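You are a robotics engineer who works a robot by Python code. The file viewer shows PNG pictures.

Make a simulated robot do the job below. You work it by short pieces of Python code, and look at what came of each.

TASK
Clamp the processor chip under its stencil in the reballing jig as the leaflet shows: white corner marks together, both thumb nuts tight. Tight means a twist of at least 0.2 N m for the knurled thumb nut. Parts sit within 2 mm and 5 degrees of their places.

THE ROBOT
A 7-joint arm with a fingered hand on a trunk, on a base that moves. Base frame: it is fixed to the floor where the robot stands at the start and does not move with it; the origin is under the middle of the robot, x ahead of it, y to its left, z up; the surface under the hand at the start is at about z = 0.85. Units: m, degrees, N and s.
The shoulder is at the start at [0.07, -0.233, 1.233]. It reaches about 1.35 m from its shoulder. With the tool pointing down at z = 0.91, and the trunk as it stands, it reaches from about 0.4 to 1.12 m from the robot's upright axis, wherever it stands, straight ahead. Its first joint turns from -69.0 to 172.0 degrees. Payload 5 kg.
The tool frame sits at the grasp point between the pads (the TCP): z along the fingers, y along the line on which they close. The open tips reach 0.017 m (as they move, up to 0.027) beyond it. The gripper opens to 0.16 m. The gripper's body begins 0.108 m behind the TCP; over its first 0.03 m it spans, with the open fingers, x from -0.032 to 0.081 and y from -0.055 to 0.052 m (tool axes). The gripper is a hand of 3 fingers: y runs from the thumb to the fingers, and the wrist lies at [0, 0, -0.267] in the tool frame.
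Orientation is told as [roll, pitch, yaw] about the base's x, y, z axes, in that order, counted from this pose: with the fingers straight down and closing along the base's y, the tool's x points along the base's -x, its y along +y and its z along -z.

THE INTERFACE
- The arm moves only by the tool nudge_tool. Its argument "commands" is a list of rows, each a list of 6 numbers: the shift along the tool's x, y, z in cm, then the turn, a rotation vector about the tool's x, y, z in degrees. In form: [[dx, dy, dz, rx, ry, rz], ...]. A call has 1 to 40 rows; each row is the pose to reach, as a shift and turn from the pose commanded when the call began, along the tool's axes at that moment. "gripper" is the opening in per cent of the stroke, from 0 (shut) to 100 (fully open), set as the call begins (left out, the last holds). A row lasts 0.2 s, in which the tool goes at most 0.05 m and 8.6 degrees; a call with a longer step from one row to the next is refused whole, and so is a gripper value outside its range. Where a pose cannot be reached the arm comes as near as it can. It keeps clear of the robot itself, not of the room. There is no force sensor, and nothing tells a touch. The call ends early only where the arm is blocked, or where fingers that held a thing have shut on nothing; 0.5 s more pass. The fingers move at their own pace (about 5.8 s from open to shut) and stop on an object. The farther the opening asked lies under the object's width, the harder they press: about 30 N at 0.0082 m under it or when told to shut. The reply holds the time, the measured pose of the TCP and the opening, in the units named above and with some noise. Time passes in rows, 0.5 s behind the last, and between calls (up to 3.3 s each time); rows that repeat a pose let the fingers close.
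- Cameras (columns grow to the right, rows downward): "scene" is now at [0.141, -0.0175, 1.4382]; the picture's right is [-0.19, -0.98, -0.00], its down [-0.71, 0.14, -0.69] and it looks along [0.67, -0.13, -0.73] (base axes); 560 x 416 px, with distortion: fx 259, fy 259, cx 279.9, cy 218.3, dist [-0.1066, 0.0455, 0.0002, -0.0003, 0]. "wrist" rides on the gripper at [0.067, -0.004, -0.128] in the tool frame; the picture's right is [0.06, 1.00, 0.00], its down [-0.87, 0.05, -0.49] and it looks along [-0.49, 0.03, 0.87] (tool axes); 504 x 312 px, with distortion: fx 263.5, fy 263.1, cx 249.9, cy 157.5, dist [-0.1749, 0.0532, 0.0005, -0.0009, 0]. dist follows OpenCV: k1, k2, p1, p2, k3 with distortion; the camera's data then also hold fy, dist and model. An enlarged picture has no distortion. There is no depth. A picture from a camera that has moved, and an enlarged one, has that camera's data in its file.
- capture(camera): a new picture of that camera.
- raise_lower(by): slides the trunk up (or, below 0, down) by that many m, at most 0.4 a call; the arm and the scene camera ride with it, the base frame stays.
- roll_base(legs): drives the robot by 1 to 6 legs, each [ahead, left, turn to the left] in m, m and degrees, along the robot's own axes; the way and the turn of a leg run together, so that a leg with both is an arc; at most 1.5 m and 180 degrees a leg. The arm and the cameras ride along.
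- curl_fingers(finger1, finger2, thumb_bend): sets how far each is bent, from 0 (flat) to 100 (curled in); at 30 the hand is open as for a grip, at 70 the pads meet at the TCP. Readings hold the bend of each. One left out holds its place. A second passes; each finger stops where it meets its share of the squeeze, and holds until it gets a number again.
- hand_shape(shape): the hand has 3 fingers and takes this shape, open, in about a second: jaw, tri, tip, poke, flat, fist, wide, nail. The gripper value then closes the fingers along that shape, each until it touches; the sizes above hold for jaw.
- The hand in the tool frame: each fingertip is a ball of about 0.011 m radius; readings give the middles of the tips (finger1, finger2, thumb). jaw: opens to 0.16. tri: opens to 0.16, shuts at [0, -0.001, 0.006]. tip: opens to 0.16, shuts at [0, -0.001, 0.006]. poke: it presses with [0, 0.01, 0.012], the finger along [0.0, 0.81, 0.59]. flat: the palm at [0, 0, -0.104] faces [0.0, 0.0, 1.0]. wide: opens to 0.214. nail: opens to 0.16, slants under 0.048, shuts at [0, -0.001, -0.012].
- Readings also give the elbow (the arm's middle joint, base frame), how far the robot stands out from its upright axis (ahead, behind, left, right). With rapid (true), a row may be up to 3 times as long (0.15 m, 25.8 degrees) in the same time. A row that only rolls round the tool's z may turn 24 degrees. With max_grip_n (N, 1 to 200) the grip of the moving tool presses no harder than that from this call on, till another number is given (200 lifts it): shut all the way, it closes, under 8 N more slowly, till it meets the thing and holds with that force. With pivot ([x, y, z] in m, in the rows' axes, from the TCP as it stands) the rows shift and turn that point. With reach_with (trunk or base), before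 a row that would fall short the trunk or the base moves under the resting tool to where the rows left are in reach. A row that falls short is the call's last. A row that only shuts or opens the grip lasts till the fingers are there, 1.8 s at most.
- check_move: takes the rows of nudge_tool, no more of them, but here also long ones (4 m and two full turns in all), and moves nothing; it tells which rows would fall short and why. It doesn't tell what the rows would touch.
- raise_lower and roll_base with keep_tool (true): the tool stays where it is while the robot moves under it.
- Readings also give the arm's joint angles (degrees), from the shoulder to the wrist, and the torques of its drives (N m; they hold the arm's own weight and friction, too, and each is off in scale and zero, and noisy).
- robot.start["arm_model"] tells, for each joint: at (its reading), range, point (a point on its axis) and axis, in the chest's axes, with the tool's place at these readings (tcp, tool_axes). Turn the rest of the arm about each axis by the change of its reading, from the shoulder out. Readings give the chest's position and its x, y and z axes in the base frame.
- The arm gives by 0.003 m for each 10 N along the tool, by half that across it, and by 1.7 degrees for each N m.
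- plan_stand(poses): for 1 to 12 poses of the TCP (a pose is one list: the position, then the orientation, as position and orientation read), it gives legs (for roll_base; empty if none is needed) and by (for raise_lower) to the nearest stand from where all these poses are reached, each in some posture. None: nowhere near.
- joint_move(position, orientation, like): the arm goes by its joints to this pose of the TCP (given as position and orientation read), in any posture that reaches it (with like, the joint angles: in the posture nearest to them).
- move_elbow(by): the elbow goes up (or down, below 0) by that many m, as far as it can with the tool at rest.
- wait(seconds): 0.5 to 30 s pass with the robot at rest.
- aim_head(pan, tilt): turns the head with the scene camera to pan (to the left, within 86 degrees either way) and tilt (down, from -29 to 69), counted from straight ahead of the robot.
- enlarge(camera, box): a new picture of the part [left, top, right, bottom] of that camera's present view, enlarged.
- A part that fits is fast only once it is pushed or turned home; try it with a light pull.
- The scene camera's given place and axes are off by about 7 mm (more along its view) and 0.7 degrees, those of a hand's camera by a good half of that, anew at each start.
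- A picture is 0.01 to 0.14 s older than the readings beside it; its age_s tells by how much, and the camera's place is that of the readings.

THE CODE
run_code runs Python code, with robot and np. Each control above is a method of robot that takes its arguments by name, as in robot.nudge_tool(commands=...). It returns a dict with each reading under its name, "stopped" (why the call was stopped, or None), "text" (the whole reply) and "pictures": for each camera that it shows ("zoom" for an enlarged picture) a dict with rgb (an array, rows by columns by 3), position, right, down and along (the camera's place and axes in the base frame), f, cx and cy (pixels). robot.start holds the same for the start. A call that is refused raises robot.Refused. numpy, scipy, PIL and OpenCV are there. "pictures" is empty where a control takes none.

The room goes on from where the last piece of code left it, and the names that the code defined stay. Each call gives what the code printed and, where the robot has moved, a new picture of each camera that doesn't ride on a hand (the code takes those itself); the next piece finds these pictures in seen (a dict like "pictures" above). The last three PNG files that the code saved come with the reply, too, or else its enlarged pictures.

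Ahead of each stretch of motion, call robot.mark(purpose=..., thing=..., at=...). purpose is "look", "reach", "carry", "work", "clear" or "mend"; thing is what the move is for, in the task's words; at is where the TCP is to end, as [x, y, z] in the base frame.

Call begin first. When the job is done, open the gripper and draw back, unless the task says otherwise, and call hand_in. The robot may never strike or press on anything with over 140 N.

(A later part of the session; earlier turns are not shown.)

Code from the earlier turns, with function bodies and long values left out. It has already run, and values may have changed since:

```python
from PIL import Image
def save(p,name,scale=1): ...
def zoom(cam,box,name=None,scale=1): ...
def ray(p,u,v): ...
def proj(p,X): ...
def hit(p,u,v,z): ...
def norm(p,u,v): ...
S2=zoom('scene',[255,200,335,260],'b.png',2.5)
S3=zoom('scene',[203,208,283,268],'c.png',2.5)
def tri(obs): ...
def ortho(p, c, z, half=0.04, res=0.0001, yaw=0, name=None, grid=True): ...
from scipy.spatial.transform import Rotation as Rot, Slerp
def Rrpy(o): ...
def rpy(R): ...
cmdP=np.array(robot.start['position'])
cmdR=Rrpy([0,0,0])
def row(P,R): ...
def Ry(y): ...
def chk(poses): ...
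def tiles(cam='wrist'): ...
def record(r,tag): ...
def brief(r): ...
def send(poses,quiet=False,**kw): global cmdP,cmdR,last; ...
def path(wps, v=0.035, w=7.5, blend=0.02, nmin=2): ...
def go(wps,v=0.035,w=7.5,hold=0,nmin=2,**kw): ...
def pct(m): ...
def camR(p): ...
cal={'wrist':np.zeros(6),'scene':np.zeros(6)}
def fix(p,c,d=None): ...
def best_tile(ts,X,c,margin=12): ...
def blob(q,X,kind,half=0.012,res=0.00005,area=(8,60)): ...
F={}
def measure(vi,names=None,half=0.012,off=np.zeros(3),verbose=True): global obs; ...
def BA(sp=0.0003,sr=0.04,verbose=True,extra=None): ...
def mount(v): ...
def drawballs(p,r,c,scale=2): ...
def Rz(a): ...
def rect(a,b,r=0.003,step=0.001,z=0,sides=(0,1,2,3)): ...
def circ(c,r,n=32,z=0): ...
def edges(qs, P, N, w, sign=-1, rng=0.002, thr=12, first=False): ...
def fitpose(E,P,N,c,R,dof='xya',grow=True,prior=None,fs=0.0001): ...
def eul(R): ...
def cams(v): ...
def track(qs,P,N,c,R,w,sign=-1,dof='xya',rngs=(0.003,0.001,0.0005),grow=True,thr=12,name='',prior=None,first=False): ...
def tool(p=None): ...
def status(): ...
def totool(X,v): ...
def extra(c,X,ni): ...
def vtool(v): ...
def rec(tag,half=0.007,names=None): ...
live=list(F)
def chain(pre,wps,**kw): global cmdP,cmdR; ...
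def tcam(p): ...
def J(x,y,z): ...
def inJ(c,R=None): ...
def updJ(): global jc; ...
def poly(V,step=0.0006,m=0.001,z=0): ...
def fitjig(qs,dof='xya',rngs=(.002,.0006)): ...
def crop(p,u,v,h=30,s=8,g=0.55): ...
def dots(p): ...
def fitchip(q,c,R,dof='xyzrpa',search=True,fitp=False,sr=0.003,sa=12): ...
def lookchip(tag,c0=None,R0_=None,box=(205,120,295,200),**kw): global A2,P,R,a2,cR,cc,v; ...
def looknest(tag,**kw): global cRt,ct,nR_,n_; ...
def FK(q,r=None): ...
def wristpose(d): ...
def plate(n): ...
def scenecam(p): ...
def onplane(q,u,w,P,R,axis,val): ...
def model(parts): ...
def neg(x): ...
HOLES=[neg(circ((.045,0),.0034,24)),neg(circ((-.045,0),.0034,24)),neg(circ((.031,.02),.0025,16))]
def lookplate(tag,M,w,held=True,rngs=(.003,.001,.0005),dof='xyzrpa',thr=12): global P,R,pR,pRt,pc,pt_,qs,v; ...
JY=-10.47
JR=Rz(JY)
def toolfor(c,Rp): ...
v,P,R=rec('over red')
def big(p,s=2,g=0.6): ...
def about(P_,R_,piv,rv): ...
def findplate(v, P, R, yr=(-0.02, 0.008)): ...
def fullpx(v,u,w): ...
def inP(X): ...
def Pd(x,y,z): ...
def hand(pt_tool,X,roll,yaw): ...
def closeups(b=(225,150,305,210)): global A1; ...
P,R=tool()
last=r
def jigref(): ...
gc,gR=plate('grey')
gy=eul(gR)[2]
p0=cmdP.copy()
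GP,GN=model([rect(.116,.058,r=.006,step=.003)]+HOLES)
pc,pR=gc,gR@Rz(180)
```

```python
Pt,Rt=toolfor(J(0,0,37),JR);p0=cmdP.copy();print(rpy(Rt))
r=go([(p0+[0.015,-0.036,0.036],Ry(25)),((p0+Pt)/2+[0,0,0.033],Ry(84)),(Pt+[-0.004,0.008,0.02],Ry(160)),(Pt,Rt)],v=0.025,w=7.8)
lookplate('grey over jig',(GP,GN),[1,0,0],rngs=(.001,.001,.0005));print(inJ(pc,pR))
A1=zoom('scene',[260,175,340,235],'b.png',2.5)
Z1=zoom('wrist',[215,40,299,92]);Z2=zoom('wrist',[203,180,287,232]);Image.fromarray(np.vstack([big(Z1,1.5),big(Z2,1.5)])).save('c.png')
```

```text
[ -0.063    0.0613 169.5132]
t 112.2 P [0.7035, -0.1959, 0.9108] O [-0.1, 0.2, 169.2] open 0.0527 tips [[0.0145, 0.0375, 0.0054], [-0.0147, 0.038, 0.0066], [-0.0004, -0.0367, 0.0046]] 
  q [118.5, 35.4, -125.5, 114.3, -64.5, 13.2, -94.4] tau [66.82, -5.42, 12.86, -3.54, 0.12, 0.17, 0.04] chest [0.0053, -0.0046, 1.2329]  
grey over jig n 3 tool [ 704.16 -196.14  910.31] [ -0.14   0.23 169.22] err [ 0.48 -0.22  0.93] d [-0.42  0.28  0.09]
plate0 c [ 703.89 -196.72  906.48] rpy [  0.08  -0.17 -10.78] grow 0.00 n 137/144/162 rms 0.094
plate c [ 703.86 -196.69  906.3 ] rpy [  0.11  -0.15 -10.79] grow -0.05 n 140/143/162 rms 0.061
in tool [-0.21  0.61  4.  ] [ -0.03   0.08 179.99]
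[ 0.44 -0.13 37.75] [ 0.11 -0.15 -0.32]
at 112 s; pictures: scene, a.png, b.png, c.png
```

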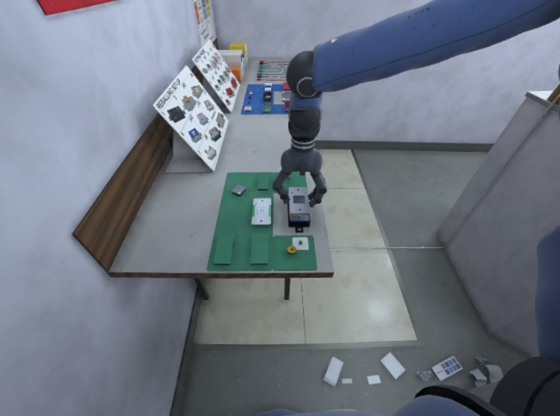

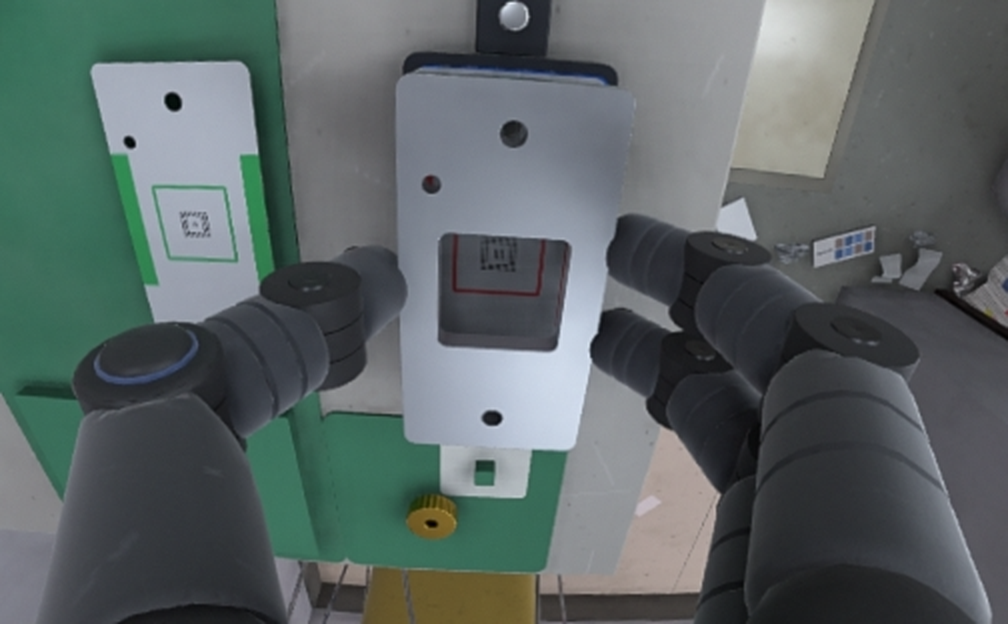

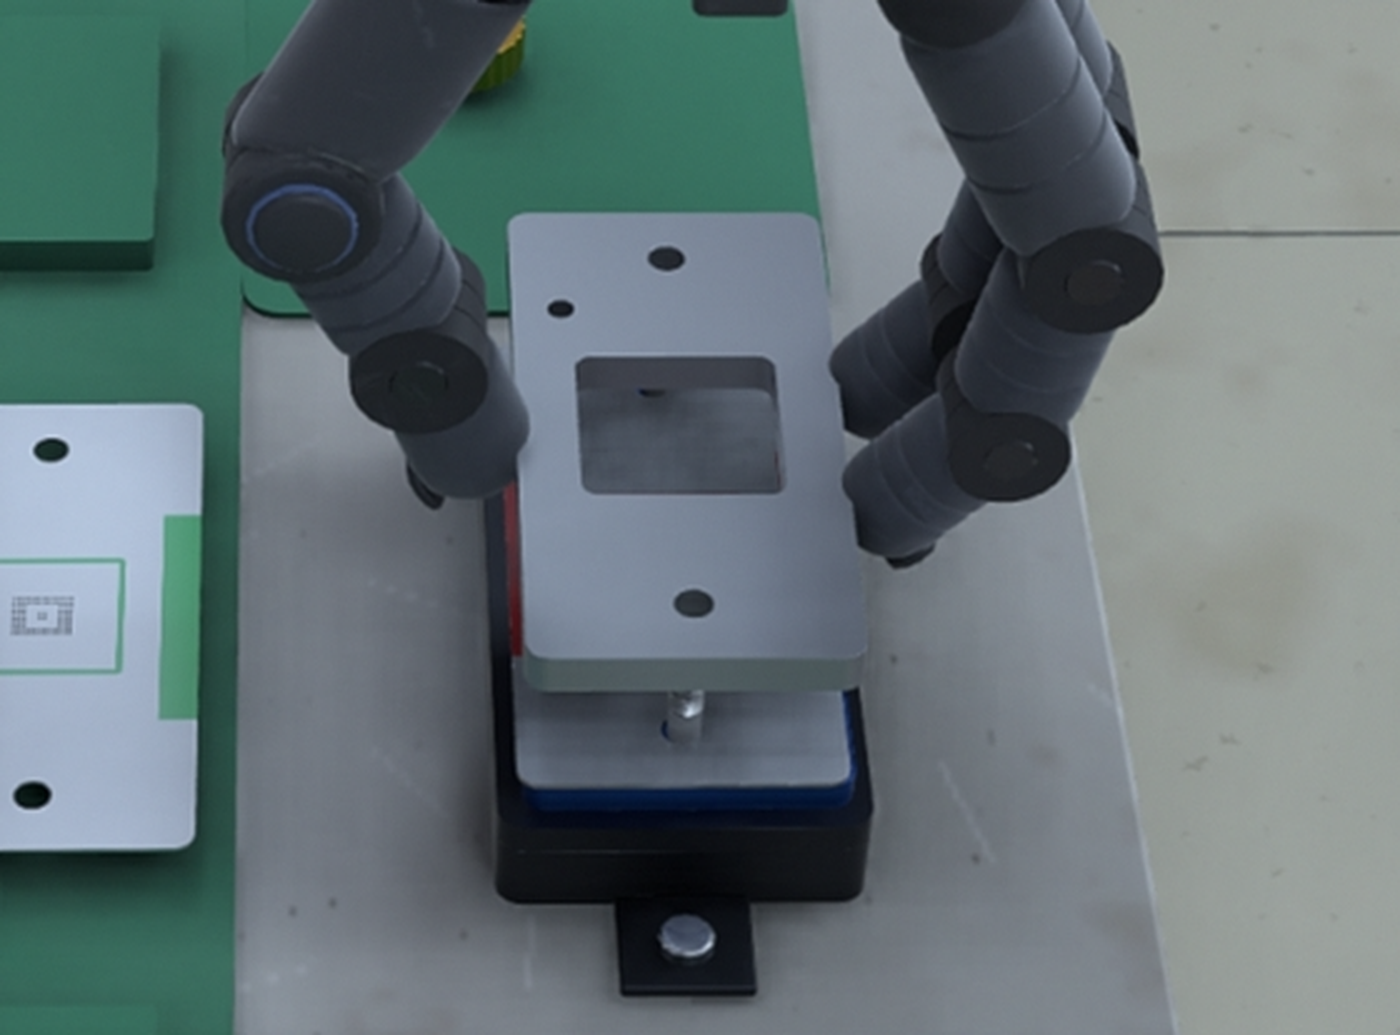

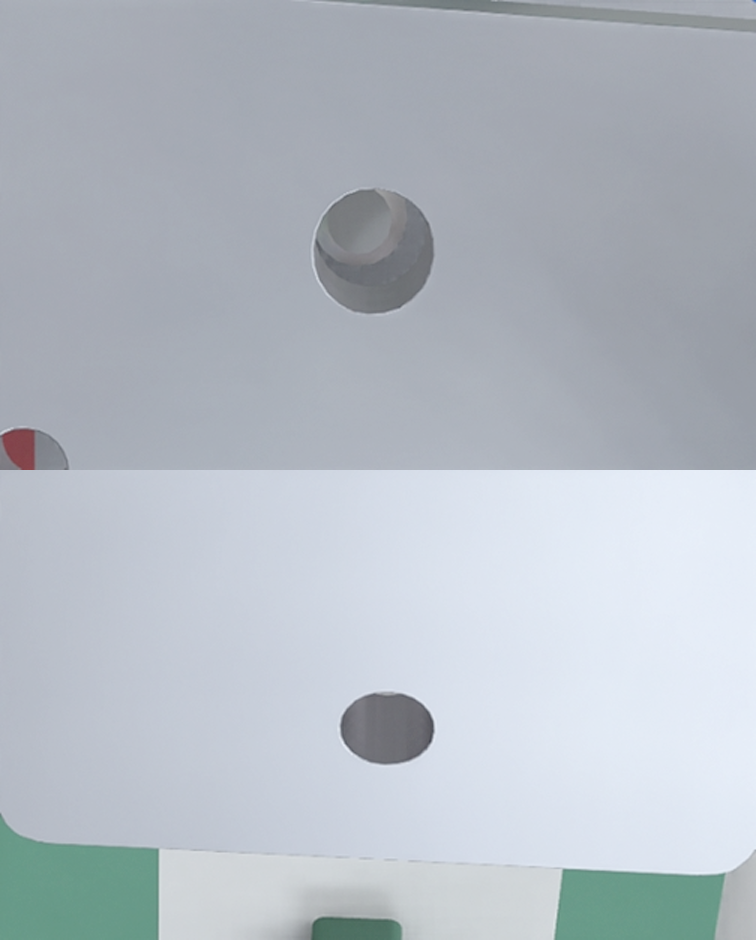

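```python
p1=cmdP+JR@np.array([-0.0002,0.0002,-0.002]);R1_=Rz(0.3)@cmdR
r=send([(p1,R1_)]+[(p1+[0,0,-z],R1_) for z in (0.002,0.004,0.007,0.0105)])
GP2,GN2=model([rect(.116,.058,r=.006,step=.003),neg(rect(.037,.037,r=.006,step=.002))])
lookplate('grey on studs',(GP2,GN2),[1,0,0],rngs=(.001,.001,.0005),thr=6);print(inJ(pc,pR))
A1=zoom('scene',[260,175,340,235],'b.png',2.5)
```

```text
t 113.5 P [0.7042, -0.1951, 0.8971] O [-0.1, 0.1, 169.9] open 0.0527 tips [[0.0145, 0.0375, 0.0054], [-0.0147, 0.038, 0.0066], [-0.0004, -0.0367, 0.0046]] 
  q [117.5, 35.3, -125.7, 114.1, -64.0, 12.4, -95.0] tau [68.8, -3.81, 13.8, -5.13, -0.11, -0.13, 0.05] chest [0.0055, -0.0045, 1.2329]  
grey on studs n 3 tool [ 704.54 -195.65  898.44] [ -0.13   0.16 169.67] err [1.02 0.04 1.57] d [ 0.09 -0.02  0.17]
plate0 c [ 704.25 -196.22  894.44] rpy [  0.1   -0.08 -10.34] grow 0.00 n 78/140/146 rms 0.073
plate c [ 703.52 -196.11  893.19] rpy [  0.11   0.04 -10.37] grow 0.28 n 129/135/146 rms 0.077
in tool [-0.93  0.65  5.25] [ -0.02   0.19 179.96]
[ 0.01  0.38 24.64] [0.11 0.04 0.1 ]
at 114 s; pictures: scene, a.png, b.png
```

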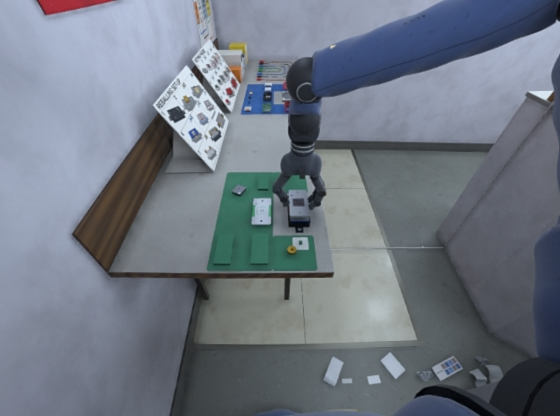

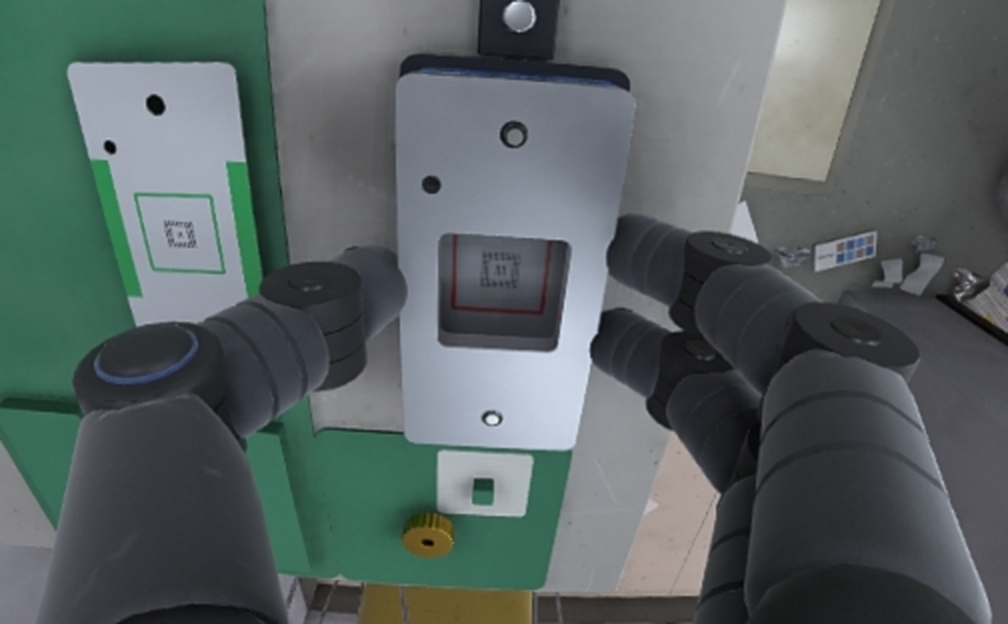

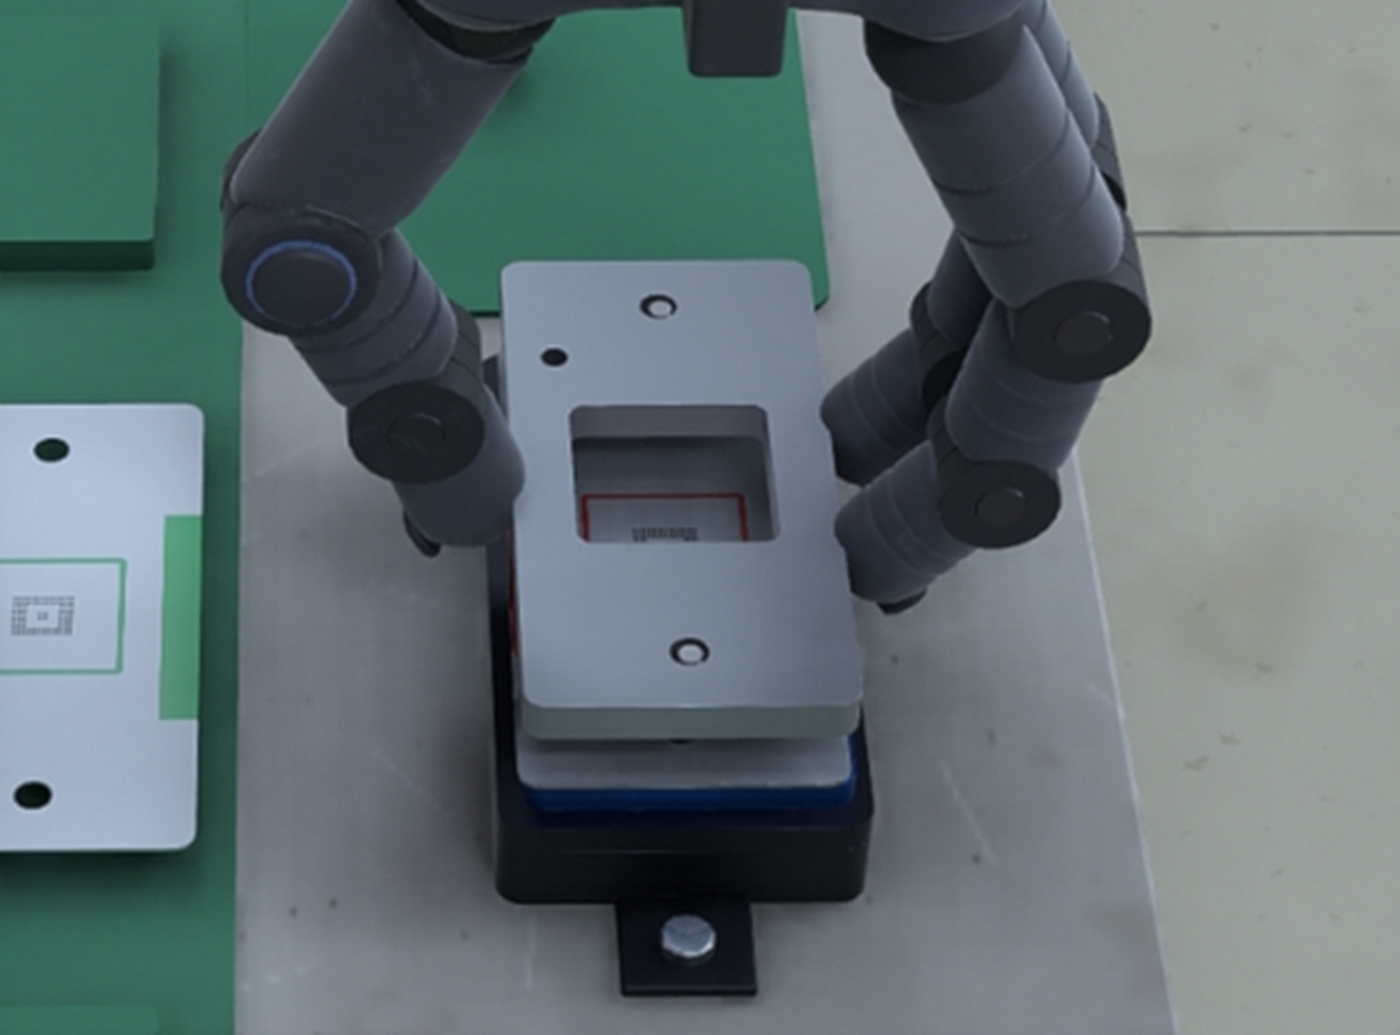

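```python
p1=cmdP+JR@[-0.0002,-0.0002,0]
r=send([(p1+[0,0,-z],cmdR) for z in (0.002,0.005,0.008,0.010,0.0112)])
robot.mark(purpose='clear',thing='grey top plate',at=[float(x) for x in cmdP+[0,0,0.04]])
r=send([(cmdP,cmdR)],gripper=pct(0.067))
pc=J(0,0,15);pR=JR
GP2,GN2=model([rect(.116,.058,r=.006,step=.003),neg(rect(.036,.036,r=.006,step=.002))])
lookplate('grey released',(GP2,GN2),[1,0,0],held=False,rngs=(.001,.001,.0005),thr=6);print(inJ(pc,pR))
A1=zoom('scene',[260,175,340,235],'b.png',2.5)
Z1=zoom('wrist',[170,250,254,302],'c.png',2)
```

```text
t 114.7 P [0.7034, -0.1963, 0.8866] O [-0.1, 0.0, 169.9] open 0.0526 tips [[0.0145, 0.0375, 0.0054], [-0.0145, 0.0376, 0.0063], [-0.0004, -0.0367, 0.0046]] 
  q [116.5, 35.3, -125.9, 114.0, -63.6, 11.5, -95.0] tau [68.46, -4.26, 11.52, -3.04, -0.22, 0.27, 0.17] chest [0.0055, -0.0045, 1.233]  
t 115.8 P [0.7035, -0.1962, 0.8862] O [-0.1, 0.1, 169.9] open 0.0671 tips [[0.0147, 0.0442, 0.0054], [-0.0149, 0.0435, 0.0053], [0.0002, -0.0445, 0.0048]] 
  q [116.5, 35.3, -125.9, 114.0, -63.6, 11.5, -95.0] tau [70.1, -5.5, 11.32, -2.72, 0.02, 0.28, 0.07] chest [0.0054, -0.0045, 1.2329]  
grey released n 3 tool [ 704.01 -195.9   886.69] [ -0.08   0.05 169.77] err [ 0.72 -0.06  1.01] d [0.34 0.21 0.77]
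plate0 c [ 703.74 -196.57  883.55] rpy [  0.     0.   -10.31] grow 0.00 n 136/142/142 rms 0.075
plate c [ 703.7  -196.57  883.45] rpy [  0.01  -0.11 -10.28] grow -0.04 n 142/142/142 rms 0.042
in tool [-0.18  0.71  3.23] [ -0.06  -0.06 179.95]
[ 0.26 -0.04 14.9 ] [ 0.01 -0.11  0.19]
at 116 s; pictures: scene, a.png, b.png, c.png
```

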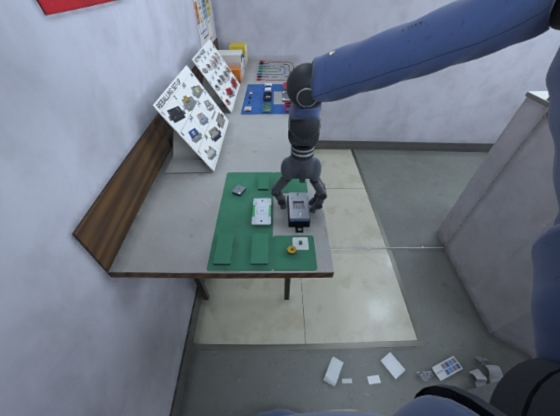

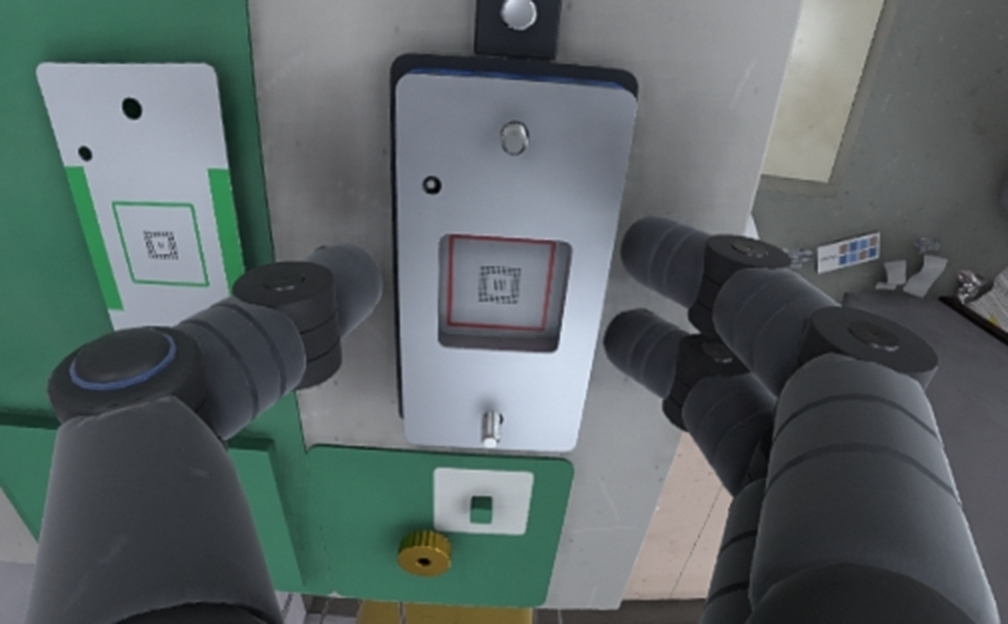

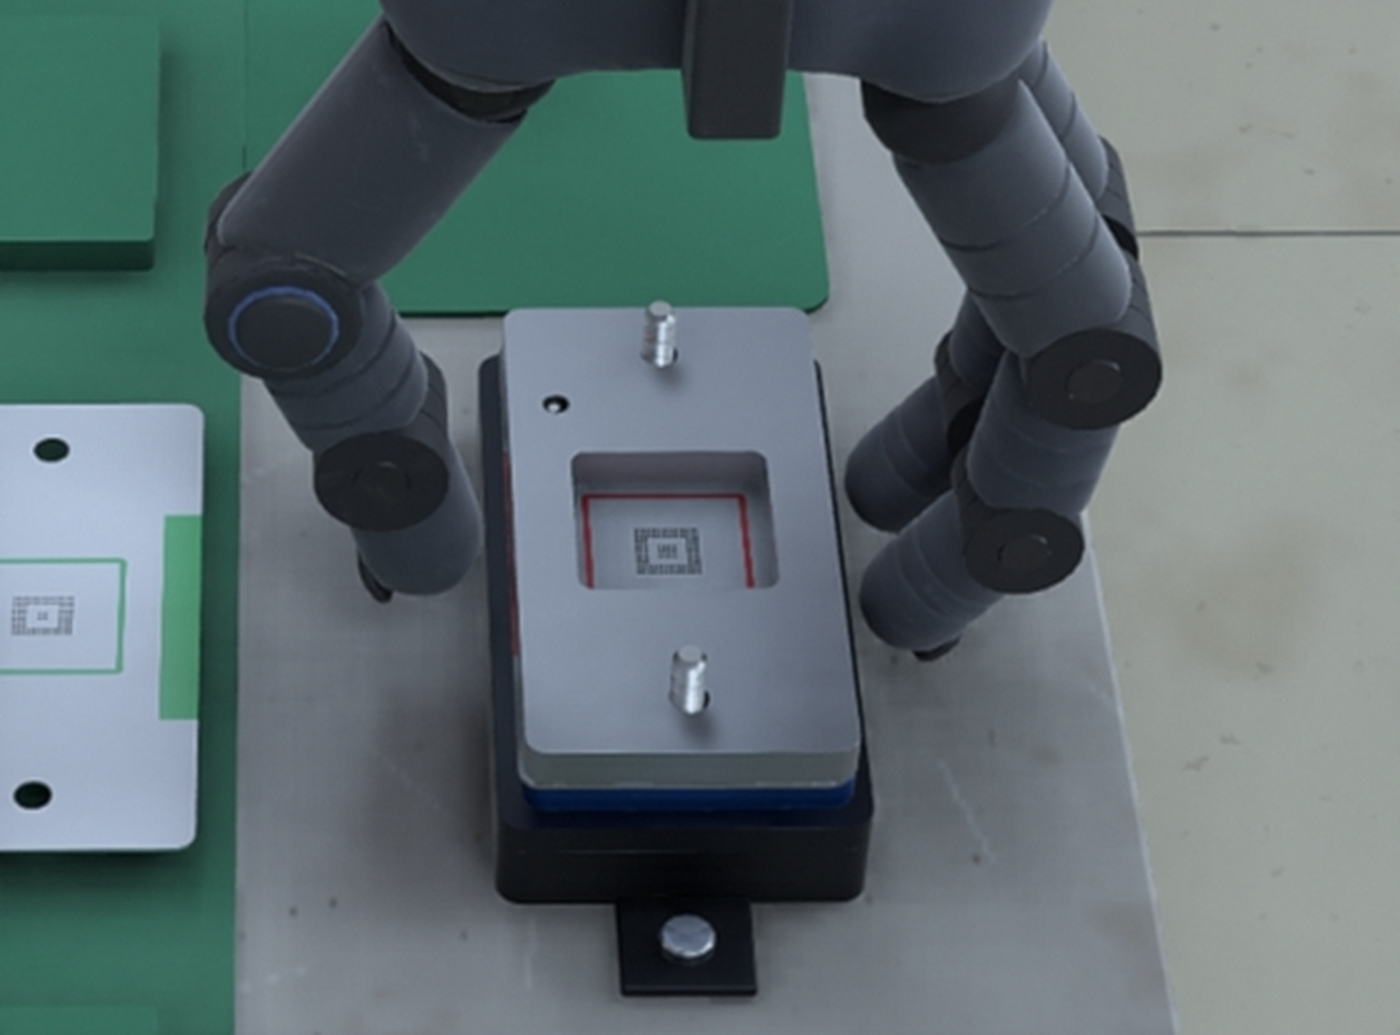

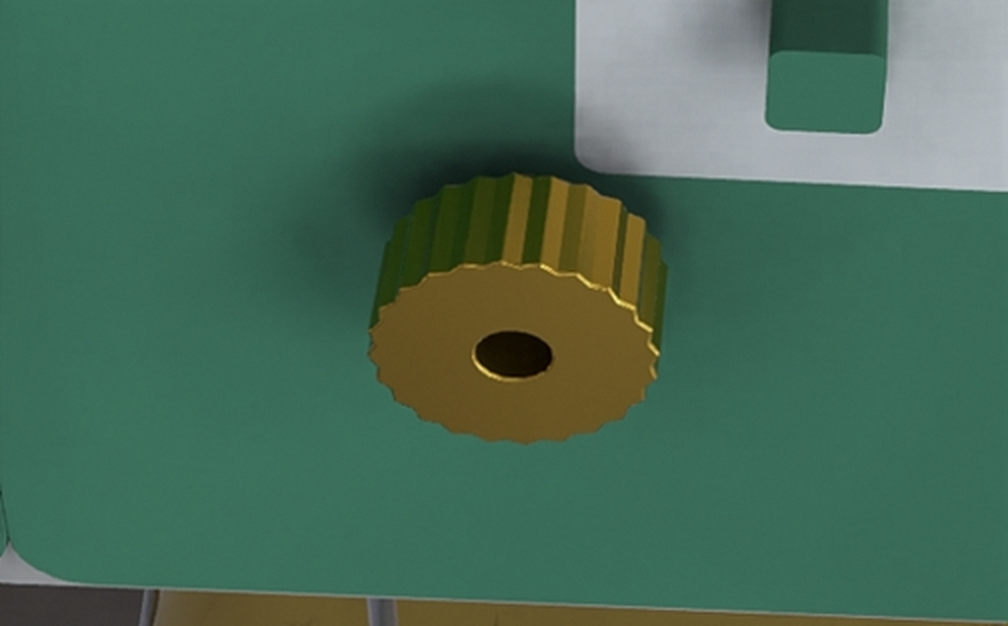

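```python
def row_(P,R,prev):
    rv=Rot.from_matrix(cmdR.T@R).as_rotvec(degrees=True);a=np.linalg.norm(rv)
    if a>1e-6:
        c=[rv*(1+k*360/a) for k in(-1,0,1)];rv=min(c,key=lambda x:np.linalg.norm(x-prev))
    return list(cmdR.T@(np.asarray(P)-cmdP)*100)+list(rv)
z1=fix(Z1,cal['wrist'],v['d']);cube,e=tri([(z1,825/2,91/2),(fix(S2,cal['scene']),806/2.5,711/2.5)]);d=cube-F['nut2'];print(cube,e,np.hypot(*d[:2]),np.degrees(np.arctan2(d[1],d[0])),F['nut2'])
ny=np.degrees(np.arctan2(d[1],d[0]))-90+360;n2=F['nut2'].copy()
robot.mark(purpose='reach',thing='near thumb nut',at=[float(x) for x in n2+[0,0,0.007]])
Pn=n2-Ry(ny)@np.array([0,0.0027,0.024]);p0=cmdP.copy()
r=go([(p0+[0,0,0.04],Ry(172)),(Pn+[0.03,-0.01,0.04],Ry(ny-4)),(Pn+[-0.001,0,0],Ry(ny))],v=0.028,gripper=pct(0.034))
v,P,R=rec('over nut2');save(v['full'],'a.png',2);print(R.T@(F['nut2']-P))
Z1=zoom('wrist',[200,90,310,180],'b.png',2)
```

```text
[ 0.5807 -0.1736  0.8583] [np.float64(0.0909922234941467), np.float64(0.09099222349419742)] 0.03952849489681878 -51.15232860825048 [ 0.5559 -0.1429  0.8633]
t 118.5 P [0.5531, -0.1429, 0.8886] O [0.0, 0.0, -141.3] open 0.0335 tips [[0.0148, 0.0282, 0.0065], [-0.0143, 0.0283, 0.0068], [0.0005, -0.0291, 0.0044]] 
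  q [119.5, 32.5, -125.3, 133.2, -60.5, 5.9, -124.2] tau [59.67, -3.58, 9.25, -1.43, -0.08, 0.44, -0.03] chest [0.0044, -0.0031, 1.2343]  
over nut2 n 1 tool [ 552.84 -141.8   887.73] [  -0.02   -0.06 -141.25] err [-0.33 -1.04  0.44] d [ 1.04 -0.97 -0.03]
[0.0017 0.0025 0.0242]
at 118 s; pictures: scene, a.png, b.png
```

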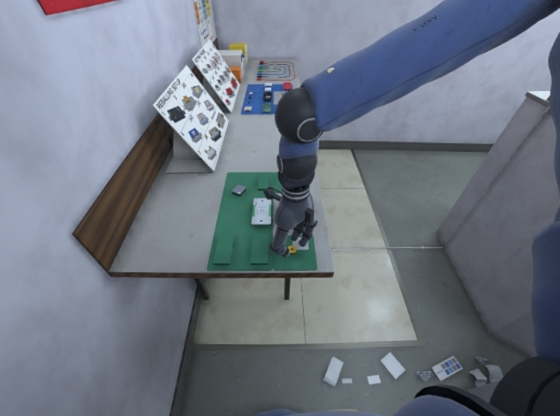

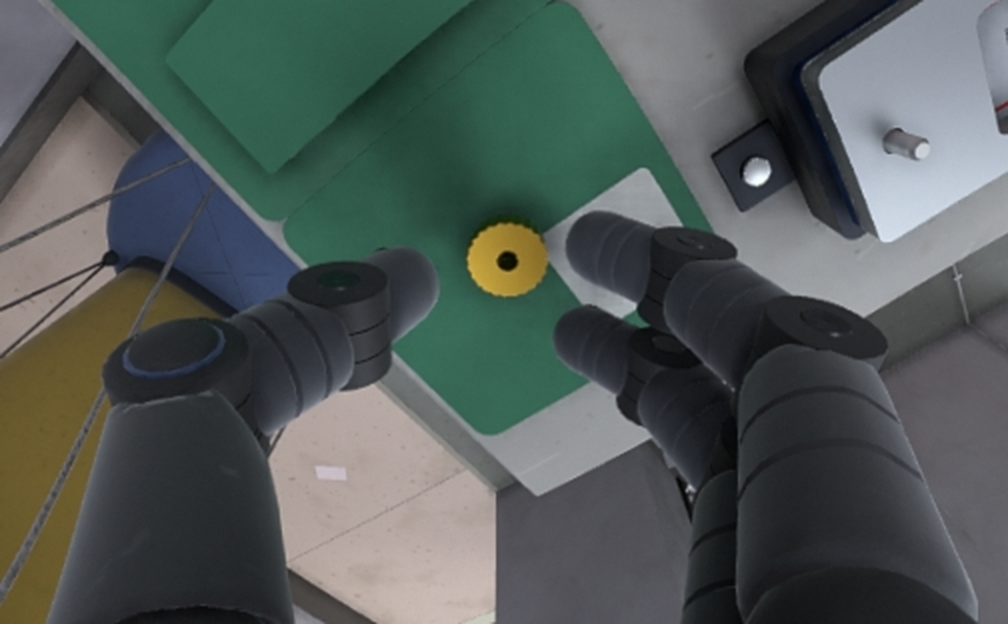

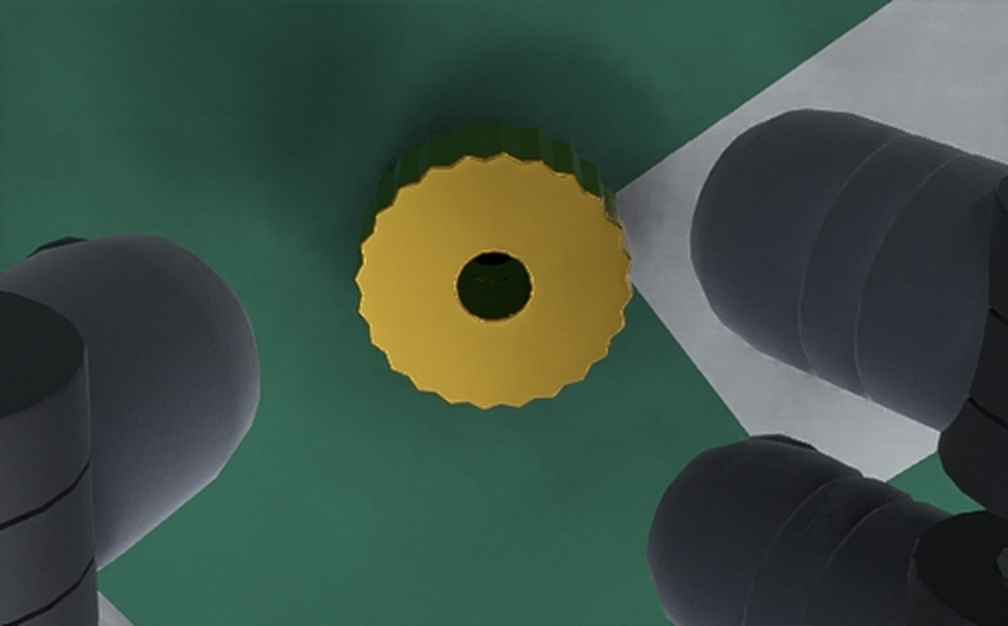

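```python
z1=fix(Z1,cal['wrist'],v['d']);c=F['nut2'];CP_,CN_=circ((0,0),.0126,360)
E=edges([z1],c+CP_,CN_,[1,0,-1],-1,0.0012);rr=np.array([np.linalg.norm((e[1]['position']+e[2]*(c[2]-e[1]['position'][2])/e[2][2]-c)) for e in E]);th=np.array([e[0] for e in E])
amp=[(abs(np.mean((rr-rr.mean())*np.exp(-1j*k*np.radians(th))))*2000,k) for k in range(15,40)];print(rr.mean(),np.percentile(rr,[3,97]),max(amp))
K=max(amp)[1]
def star(ro=.013,ri=.0123):
    a=np.arange(2*K)*np.pi/K;r_=np.where(np.arange(2*K)%2==0,ro,ri);return poly(np.c_[r_*np.cos(a),r_*np.sin(a)],step=.0004,m=.0004)
UP,UN=model([star(),neg(circ((0,0),.0033,24))])
def fitnut(q,c,Rn=None,dof='xyzrpa'):
    Rn=np.eye(3) if Rn is None else Rn
    import io,contextlib
    with contextlib.redirect_stdout(io.StringIO()):
        c,Rn=track([q],*model([circ((0,0),.01265,96),neg(circ((0,0),.0033,48))]),c,Rn,[1,0,-1],dof='xy',rngs=(.003,.0015,.001),grow=False)
    E=edges([q],c+CP_@Rn.T,CN_@Rn.T,[1,0,-1],-1,0.0009);n=Rn[:,2]
    rr=np.array([np.linalg.norm(q['position']+e[2]*((c-q['position'])@n)/(e[2]@n)-c) for e in E]);th=np.radians([e[0] for e in E])
    ph=np.degrees(np.angle(np.sum((rr-rr.mean())*np.exp(1j*K*th))))/K
    return track([q],UP,UN,c,Rn@Rz(ph),[1,0,-1],dof=dof,rngs=(.0005,.0003),grow=False,name='nut')
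uc,uR=fitnut(z1,c);d=R.T@(c-P)
r=go([(cmdP+R@(d-np.array([0.0003,0.0027,0.0066])),cmdR)],v=0.009,quiet=True)
r=send([(cmdP,cmdR)],gripper=0,max_grip_n=10)
live.remove('nut2')
def looknut(tag,c0=None,scene=None):
    global v,P,R,Z1,uc,uR,ut,uRt,A1
    v,P,R=rec(tag);Z1=zoom('wrist',[200,100,310,190],'a.png',2);z1=fix(Z1,cal['wrist'],v.get('d'))
    uc,uR=fitnut(z1,P+R@ut if c0 is None else c0);ut=R.T@(uc-P);uRt=R.T@uR
    print('nut in tool',(ut*1000).round(2),'axis',np.degrees(uRt[:2,2]).round(1),'phase %.1f'%((eul(uR)[2]-rpy(R)[2])%(360/K)),'in jig',inJ(uc))
    if scene: A1=zoom('scene',scene,'b.png',2.5)
ut=np.array([0,0.0027,0.0066]);looknut('nut2 gripped',scene=[255,205,335,265])
```

```text
0.012594388888888886 [0.0123 0.0129] (np.float64(0.23859416020609378), 24)
nut c [ 555.6  -142.87  862.97] rpy [-0.19  0.38 -6.07] grow 0.00 n 168/168/168 rms 0.037
t 120.8 P [0.5536, -0.1402, 0.8701] O [0.1, -0.1, -141.3] open 0.0164 tips [[0.0147, 0.0187, 0.0063], [-0.0149, 0.0185, 0.0063], [0.0001, -0.0191, 0.004]] 
  q [117.7, 32.1, -125.7, 132.6, -60.2, 4.1, -124.4] tau [58.24, -2.97, 8.88, -1.86, 0.19, -0.06, 0.11] chest [0.0045, -0.0029, 1.2342]  
nut2 gripped n 0 tool [ 553.64 -141.01  871.03] [   0.09   -0.12 -141.26] err [-0.52 -1.26  1.34] d [0. 0. 0.]
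nut c [ 555.12 -143.65  863.75] rpy [-0.54  0.17 -5.1 ] grow 0.00 n 122/122/168 rms 0.061
nut in tool [-0.48  2.97  7.28] axis [ 0.4 -0.2] phase 1.2 in jig [-155.46   25.     -4.8 ]
at 121 s; pictures: scene, a.png, b.png
```

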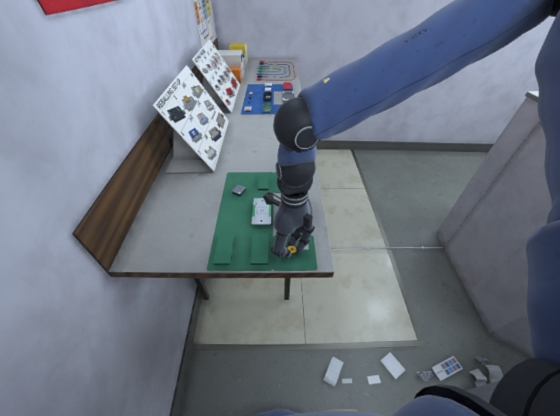

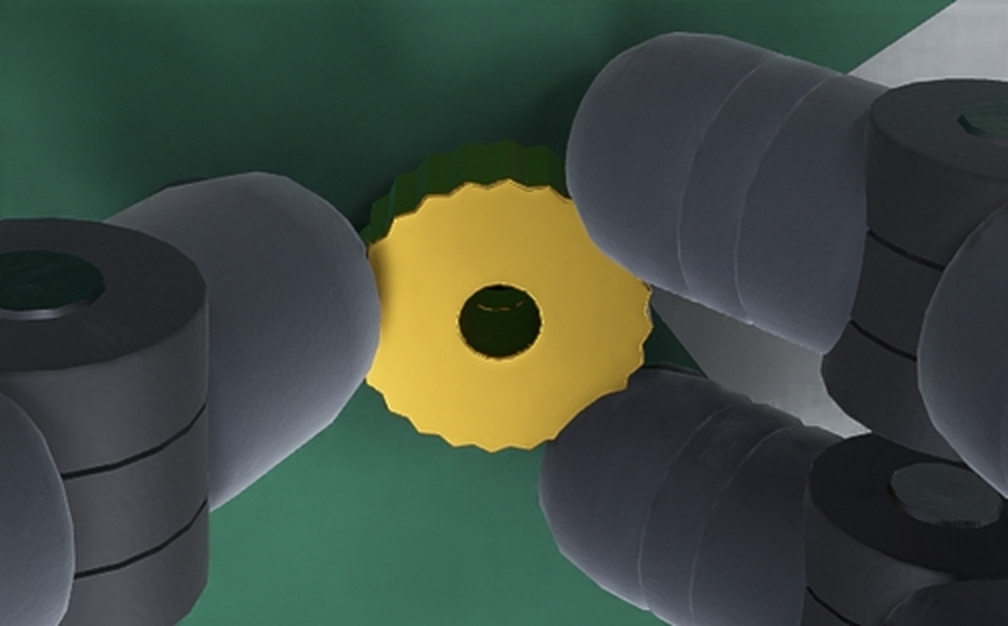

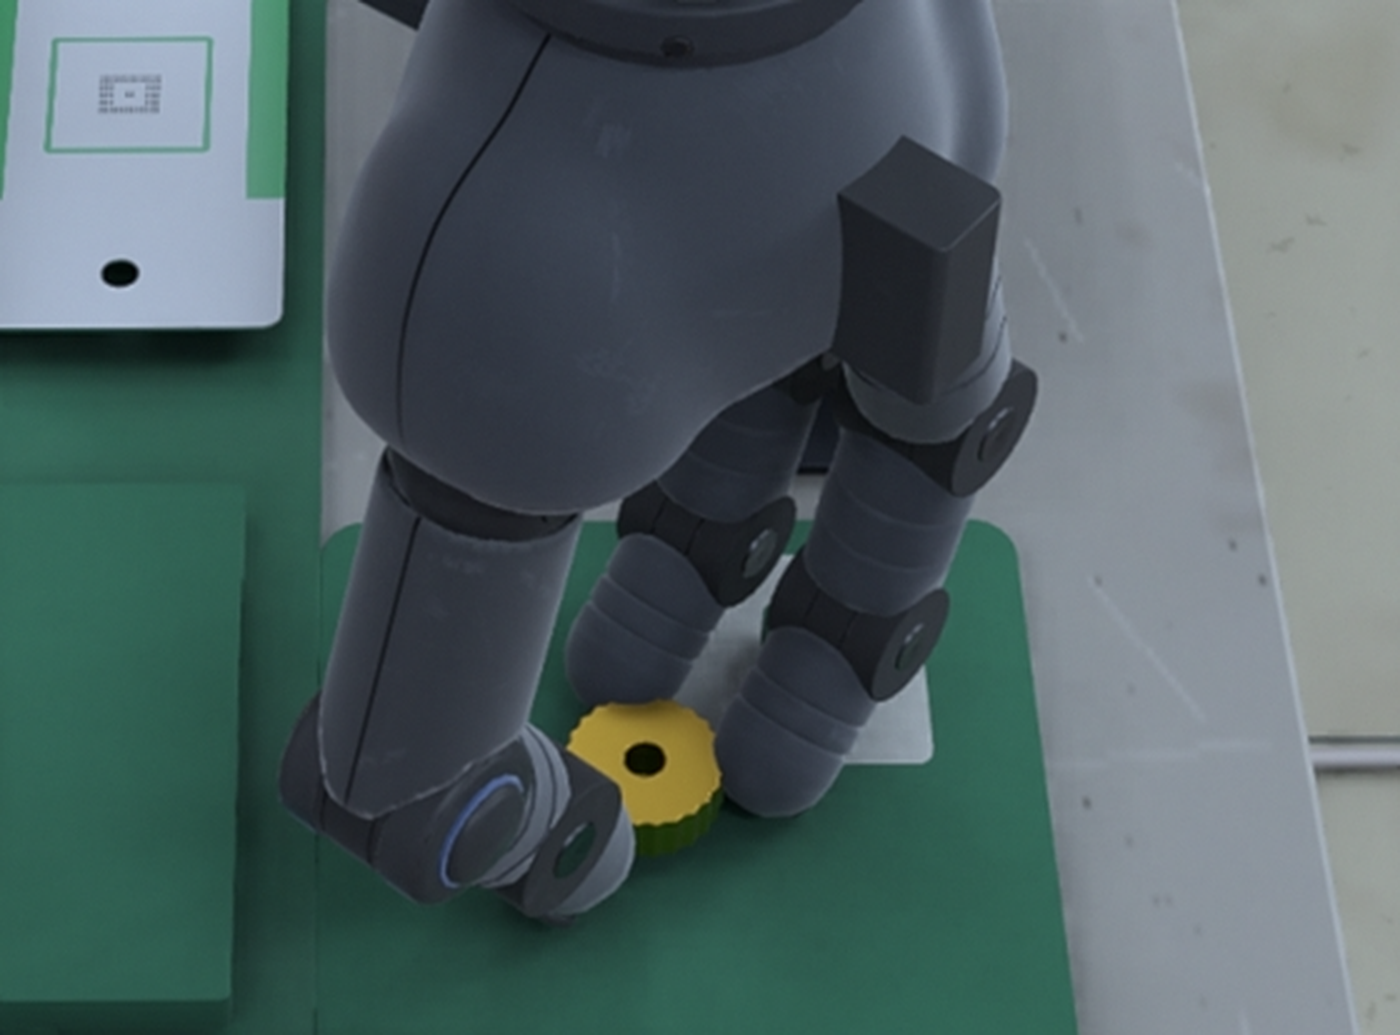

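```python
print(cmdP, eul(cmdR)); print(last['text'])
```

```text
[ 0.5542 -0.1398  0.8697] [180.       0.      38.8477]
time: 120.8
position: [0.5536, -0.1402, 0.8701]
orientation: [0.1, -0.1, -141.3]
opening: 0.0164
shape: jaw
bend: [66.0, 66.0, 66.0]
fingertips: [[0.0147, 0.0187, 0.0063], [-0.0149, 0.0185, 0.0063], [0.0001, -0.0191, 0.004]]
joint angles: [117.7, 32.1, -125.7, 132.6, -60.2, 4.1, -124.4]
joint torques: [58.24, -2.97, 8.88, -1.86, 0.19, -0.06, 0.11]
elbow: [0.5165, -0.5046, 1.4449]
joints allow a turn about the tool's z of: [300.0, -50.0]
trunk travel left (down, up): [-0.624, 0.316]
robot x, y, heading: [0.0007, -0.0006, 0.1]
stands out: [0.627, 0.28, 0.28, 0.606]
chest position: [0.0045, -0.0029, 1.2342]
chest axes: [[1.0, 0.0001, -0.0041], [0.0, 1.0, 0.0034], [0.0041, -0.0034, 1.0]]
head pan, tilt: [-10.7, 46.4]
at 121 s; pictures: none, as the robot has not moved
```

```python
S2=J(-45,0,26);print(S2)
Rh=Ry(245);Ph=S2+np.array([0,0,0.013+0.007])-Rh@ut
print(Ph,chk([(Ph,245)]))
robot.mark(purpose='carry',thing='thumb nut',at=[float(x) for x in Ph-np.array([0,0,0.009])])
go([(cmdP+np.array([0,0,0.03]),cmdR)],v=0.008)
looknut('n2lift')
```

```text
[ 0.6592 -0.1883  0.8946]
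[ 0.6567 -0.1866  0.9218] every row is in reach
fingertips at the last pose, as now bent (base frame): [[0.679, -0.18, 0.917], [0.666, -0.208, 0.917], [0.639, -0.178, 0.919]]
t 122.4 P [0.553, -0.1383, 0.8999] O [0.0, 0.0, -141.3] open 0.016 tips [[0.0147, 0.0187, 0.0063], [-0.0149, 0.0185, 0.0063], [0.0001, -0.0191, 0.004]] 
  q [120.1, 32.7, -124.1, 133.2, -61.4, 7.3, -123.9] tau [60.05, -3.63, 10.27, -1.09, -0.26, 0.05, 0.06] chest [0.0046, -0.003, 1.2343]  
n2lift n 0 tool [ 553.34 -139.04  900.11] [  -0.04   -0.12 -141.27] err [-0.82  0.71  0.42] d [0. 0. 0.]
nut c [ 554.88 -141.69  892.59] rpy [-0.88  1.1  -5.15] grow 0.00 n 122/122/168 rms 0.065
nut in tool [-0.44  3.03  7.51] axis [1.3 0.1] phase 1.1 in jig [-156.05   26.88   24.04]
at 122 s; pictures: scene, a.png
```

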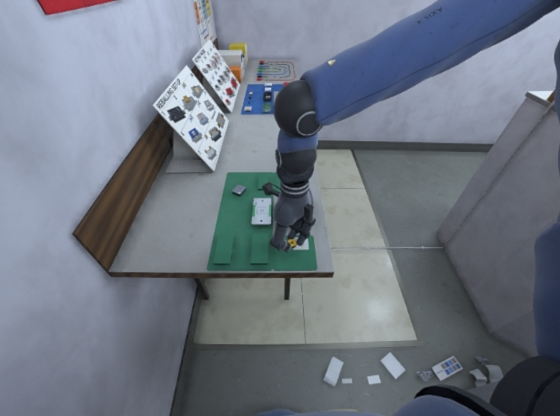

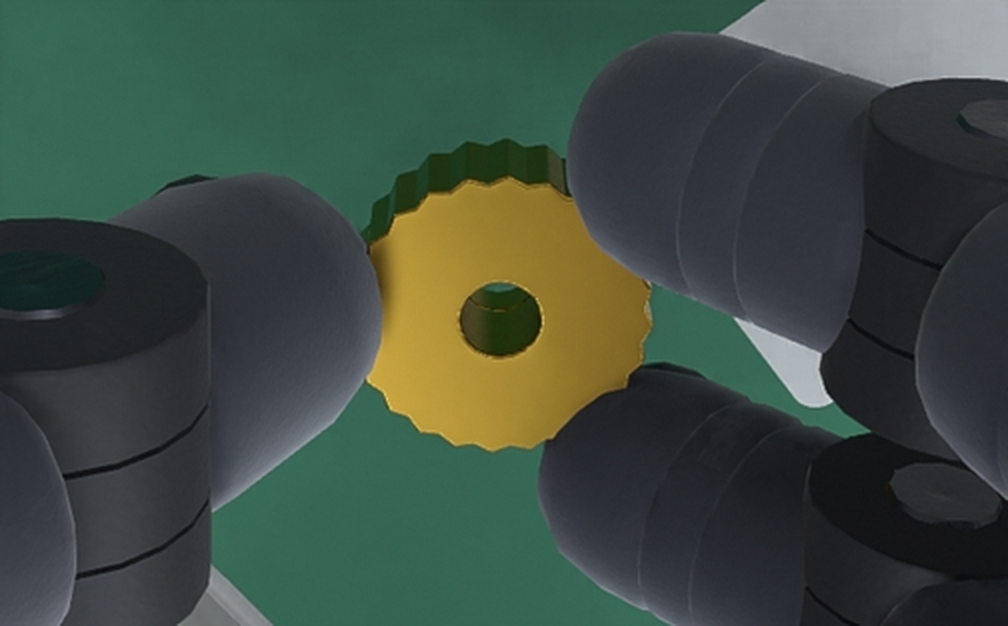

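```python
Ph=S2+np.array([0,0,0.013+0.006])-Rh@ut
go([(cmdP+np.array([0.02,-0.009,0.026]),Ry(224)),(Ph+np.array([-0.01,0.005,0.006]),Ry(243)),(Ph,Rh)],v=0.016,hold=1)
looknut('n2hov',scene=[260,175,340,235])
gc_,gR_=track(cams(v),GP2,GN2,J(0.26,-0.04,14.9),Rz(JY+0.19),[1,0,0],thr=6,dof='xya',rngs=(.002,.001,.0006),grow=False,name='plate');print(inJ(gc_,gR_))
W=robot.capture(camera='wrist')['pictures']['wrist'];save(W,'c.png',2.5)
```

```text
t 125.1 P [0.6584, -0.1854, 0.922] O [0.2, -0.1, -115.2] open 0.016 tips [[0.0147, 0.0187, 0.0063], [-0.0149, 0.0185, 0.0063], [0.0001, -0.0191, 0.004]] 
  q [122.7, 34.8, -128.1, 120.9, -61.7, 13.4, -164.3] tau [64.44, -3.6, 11.62, -3.12, 0.3, 0.09, 0.23] chest [0.0048, -0.0033, 1.2342]  
n2hov n 0 tool [ 658.   -185.93  921.84] [   0.19   -0.04 -115.21] err [1.36 0.69 0.78] d [0. 0. 0.]
nut c [ 660.46 -187.87  913.81] rpy [-1.81  0.63  5.93] grow 0.00 n 121/121/168 rms 0.062
nut in tool [-0.7   3.02  8.04] axis [ 1.8 -0.2] phase 1.1 in jig [-43.84   0.66  45.26]
plate c [ 703.8  -196.16  883.45] rpy [  0.     0.   -10.22] grow 0.00 n 82/95/142 rms 0.084
[ 0.29  0.38 14.9 ] [0.   0.   0.25]
at 125 s; pictures: scene, a.png, b.png, c.png
```

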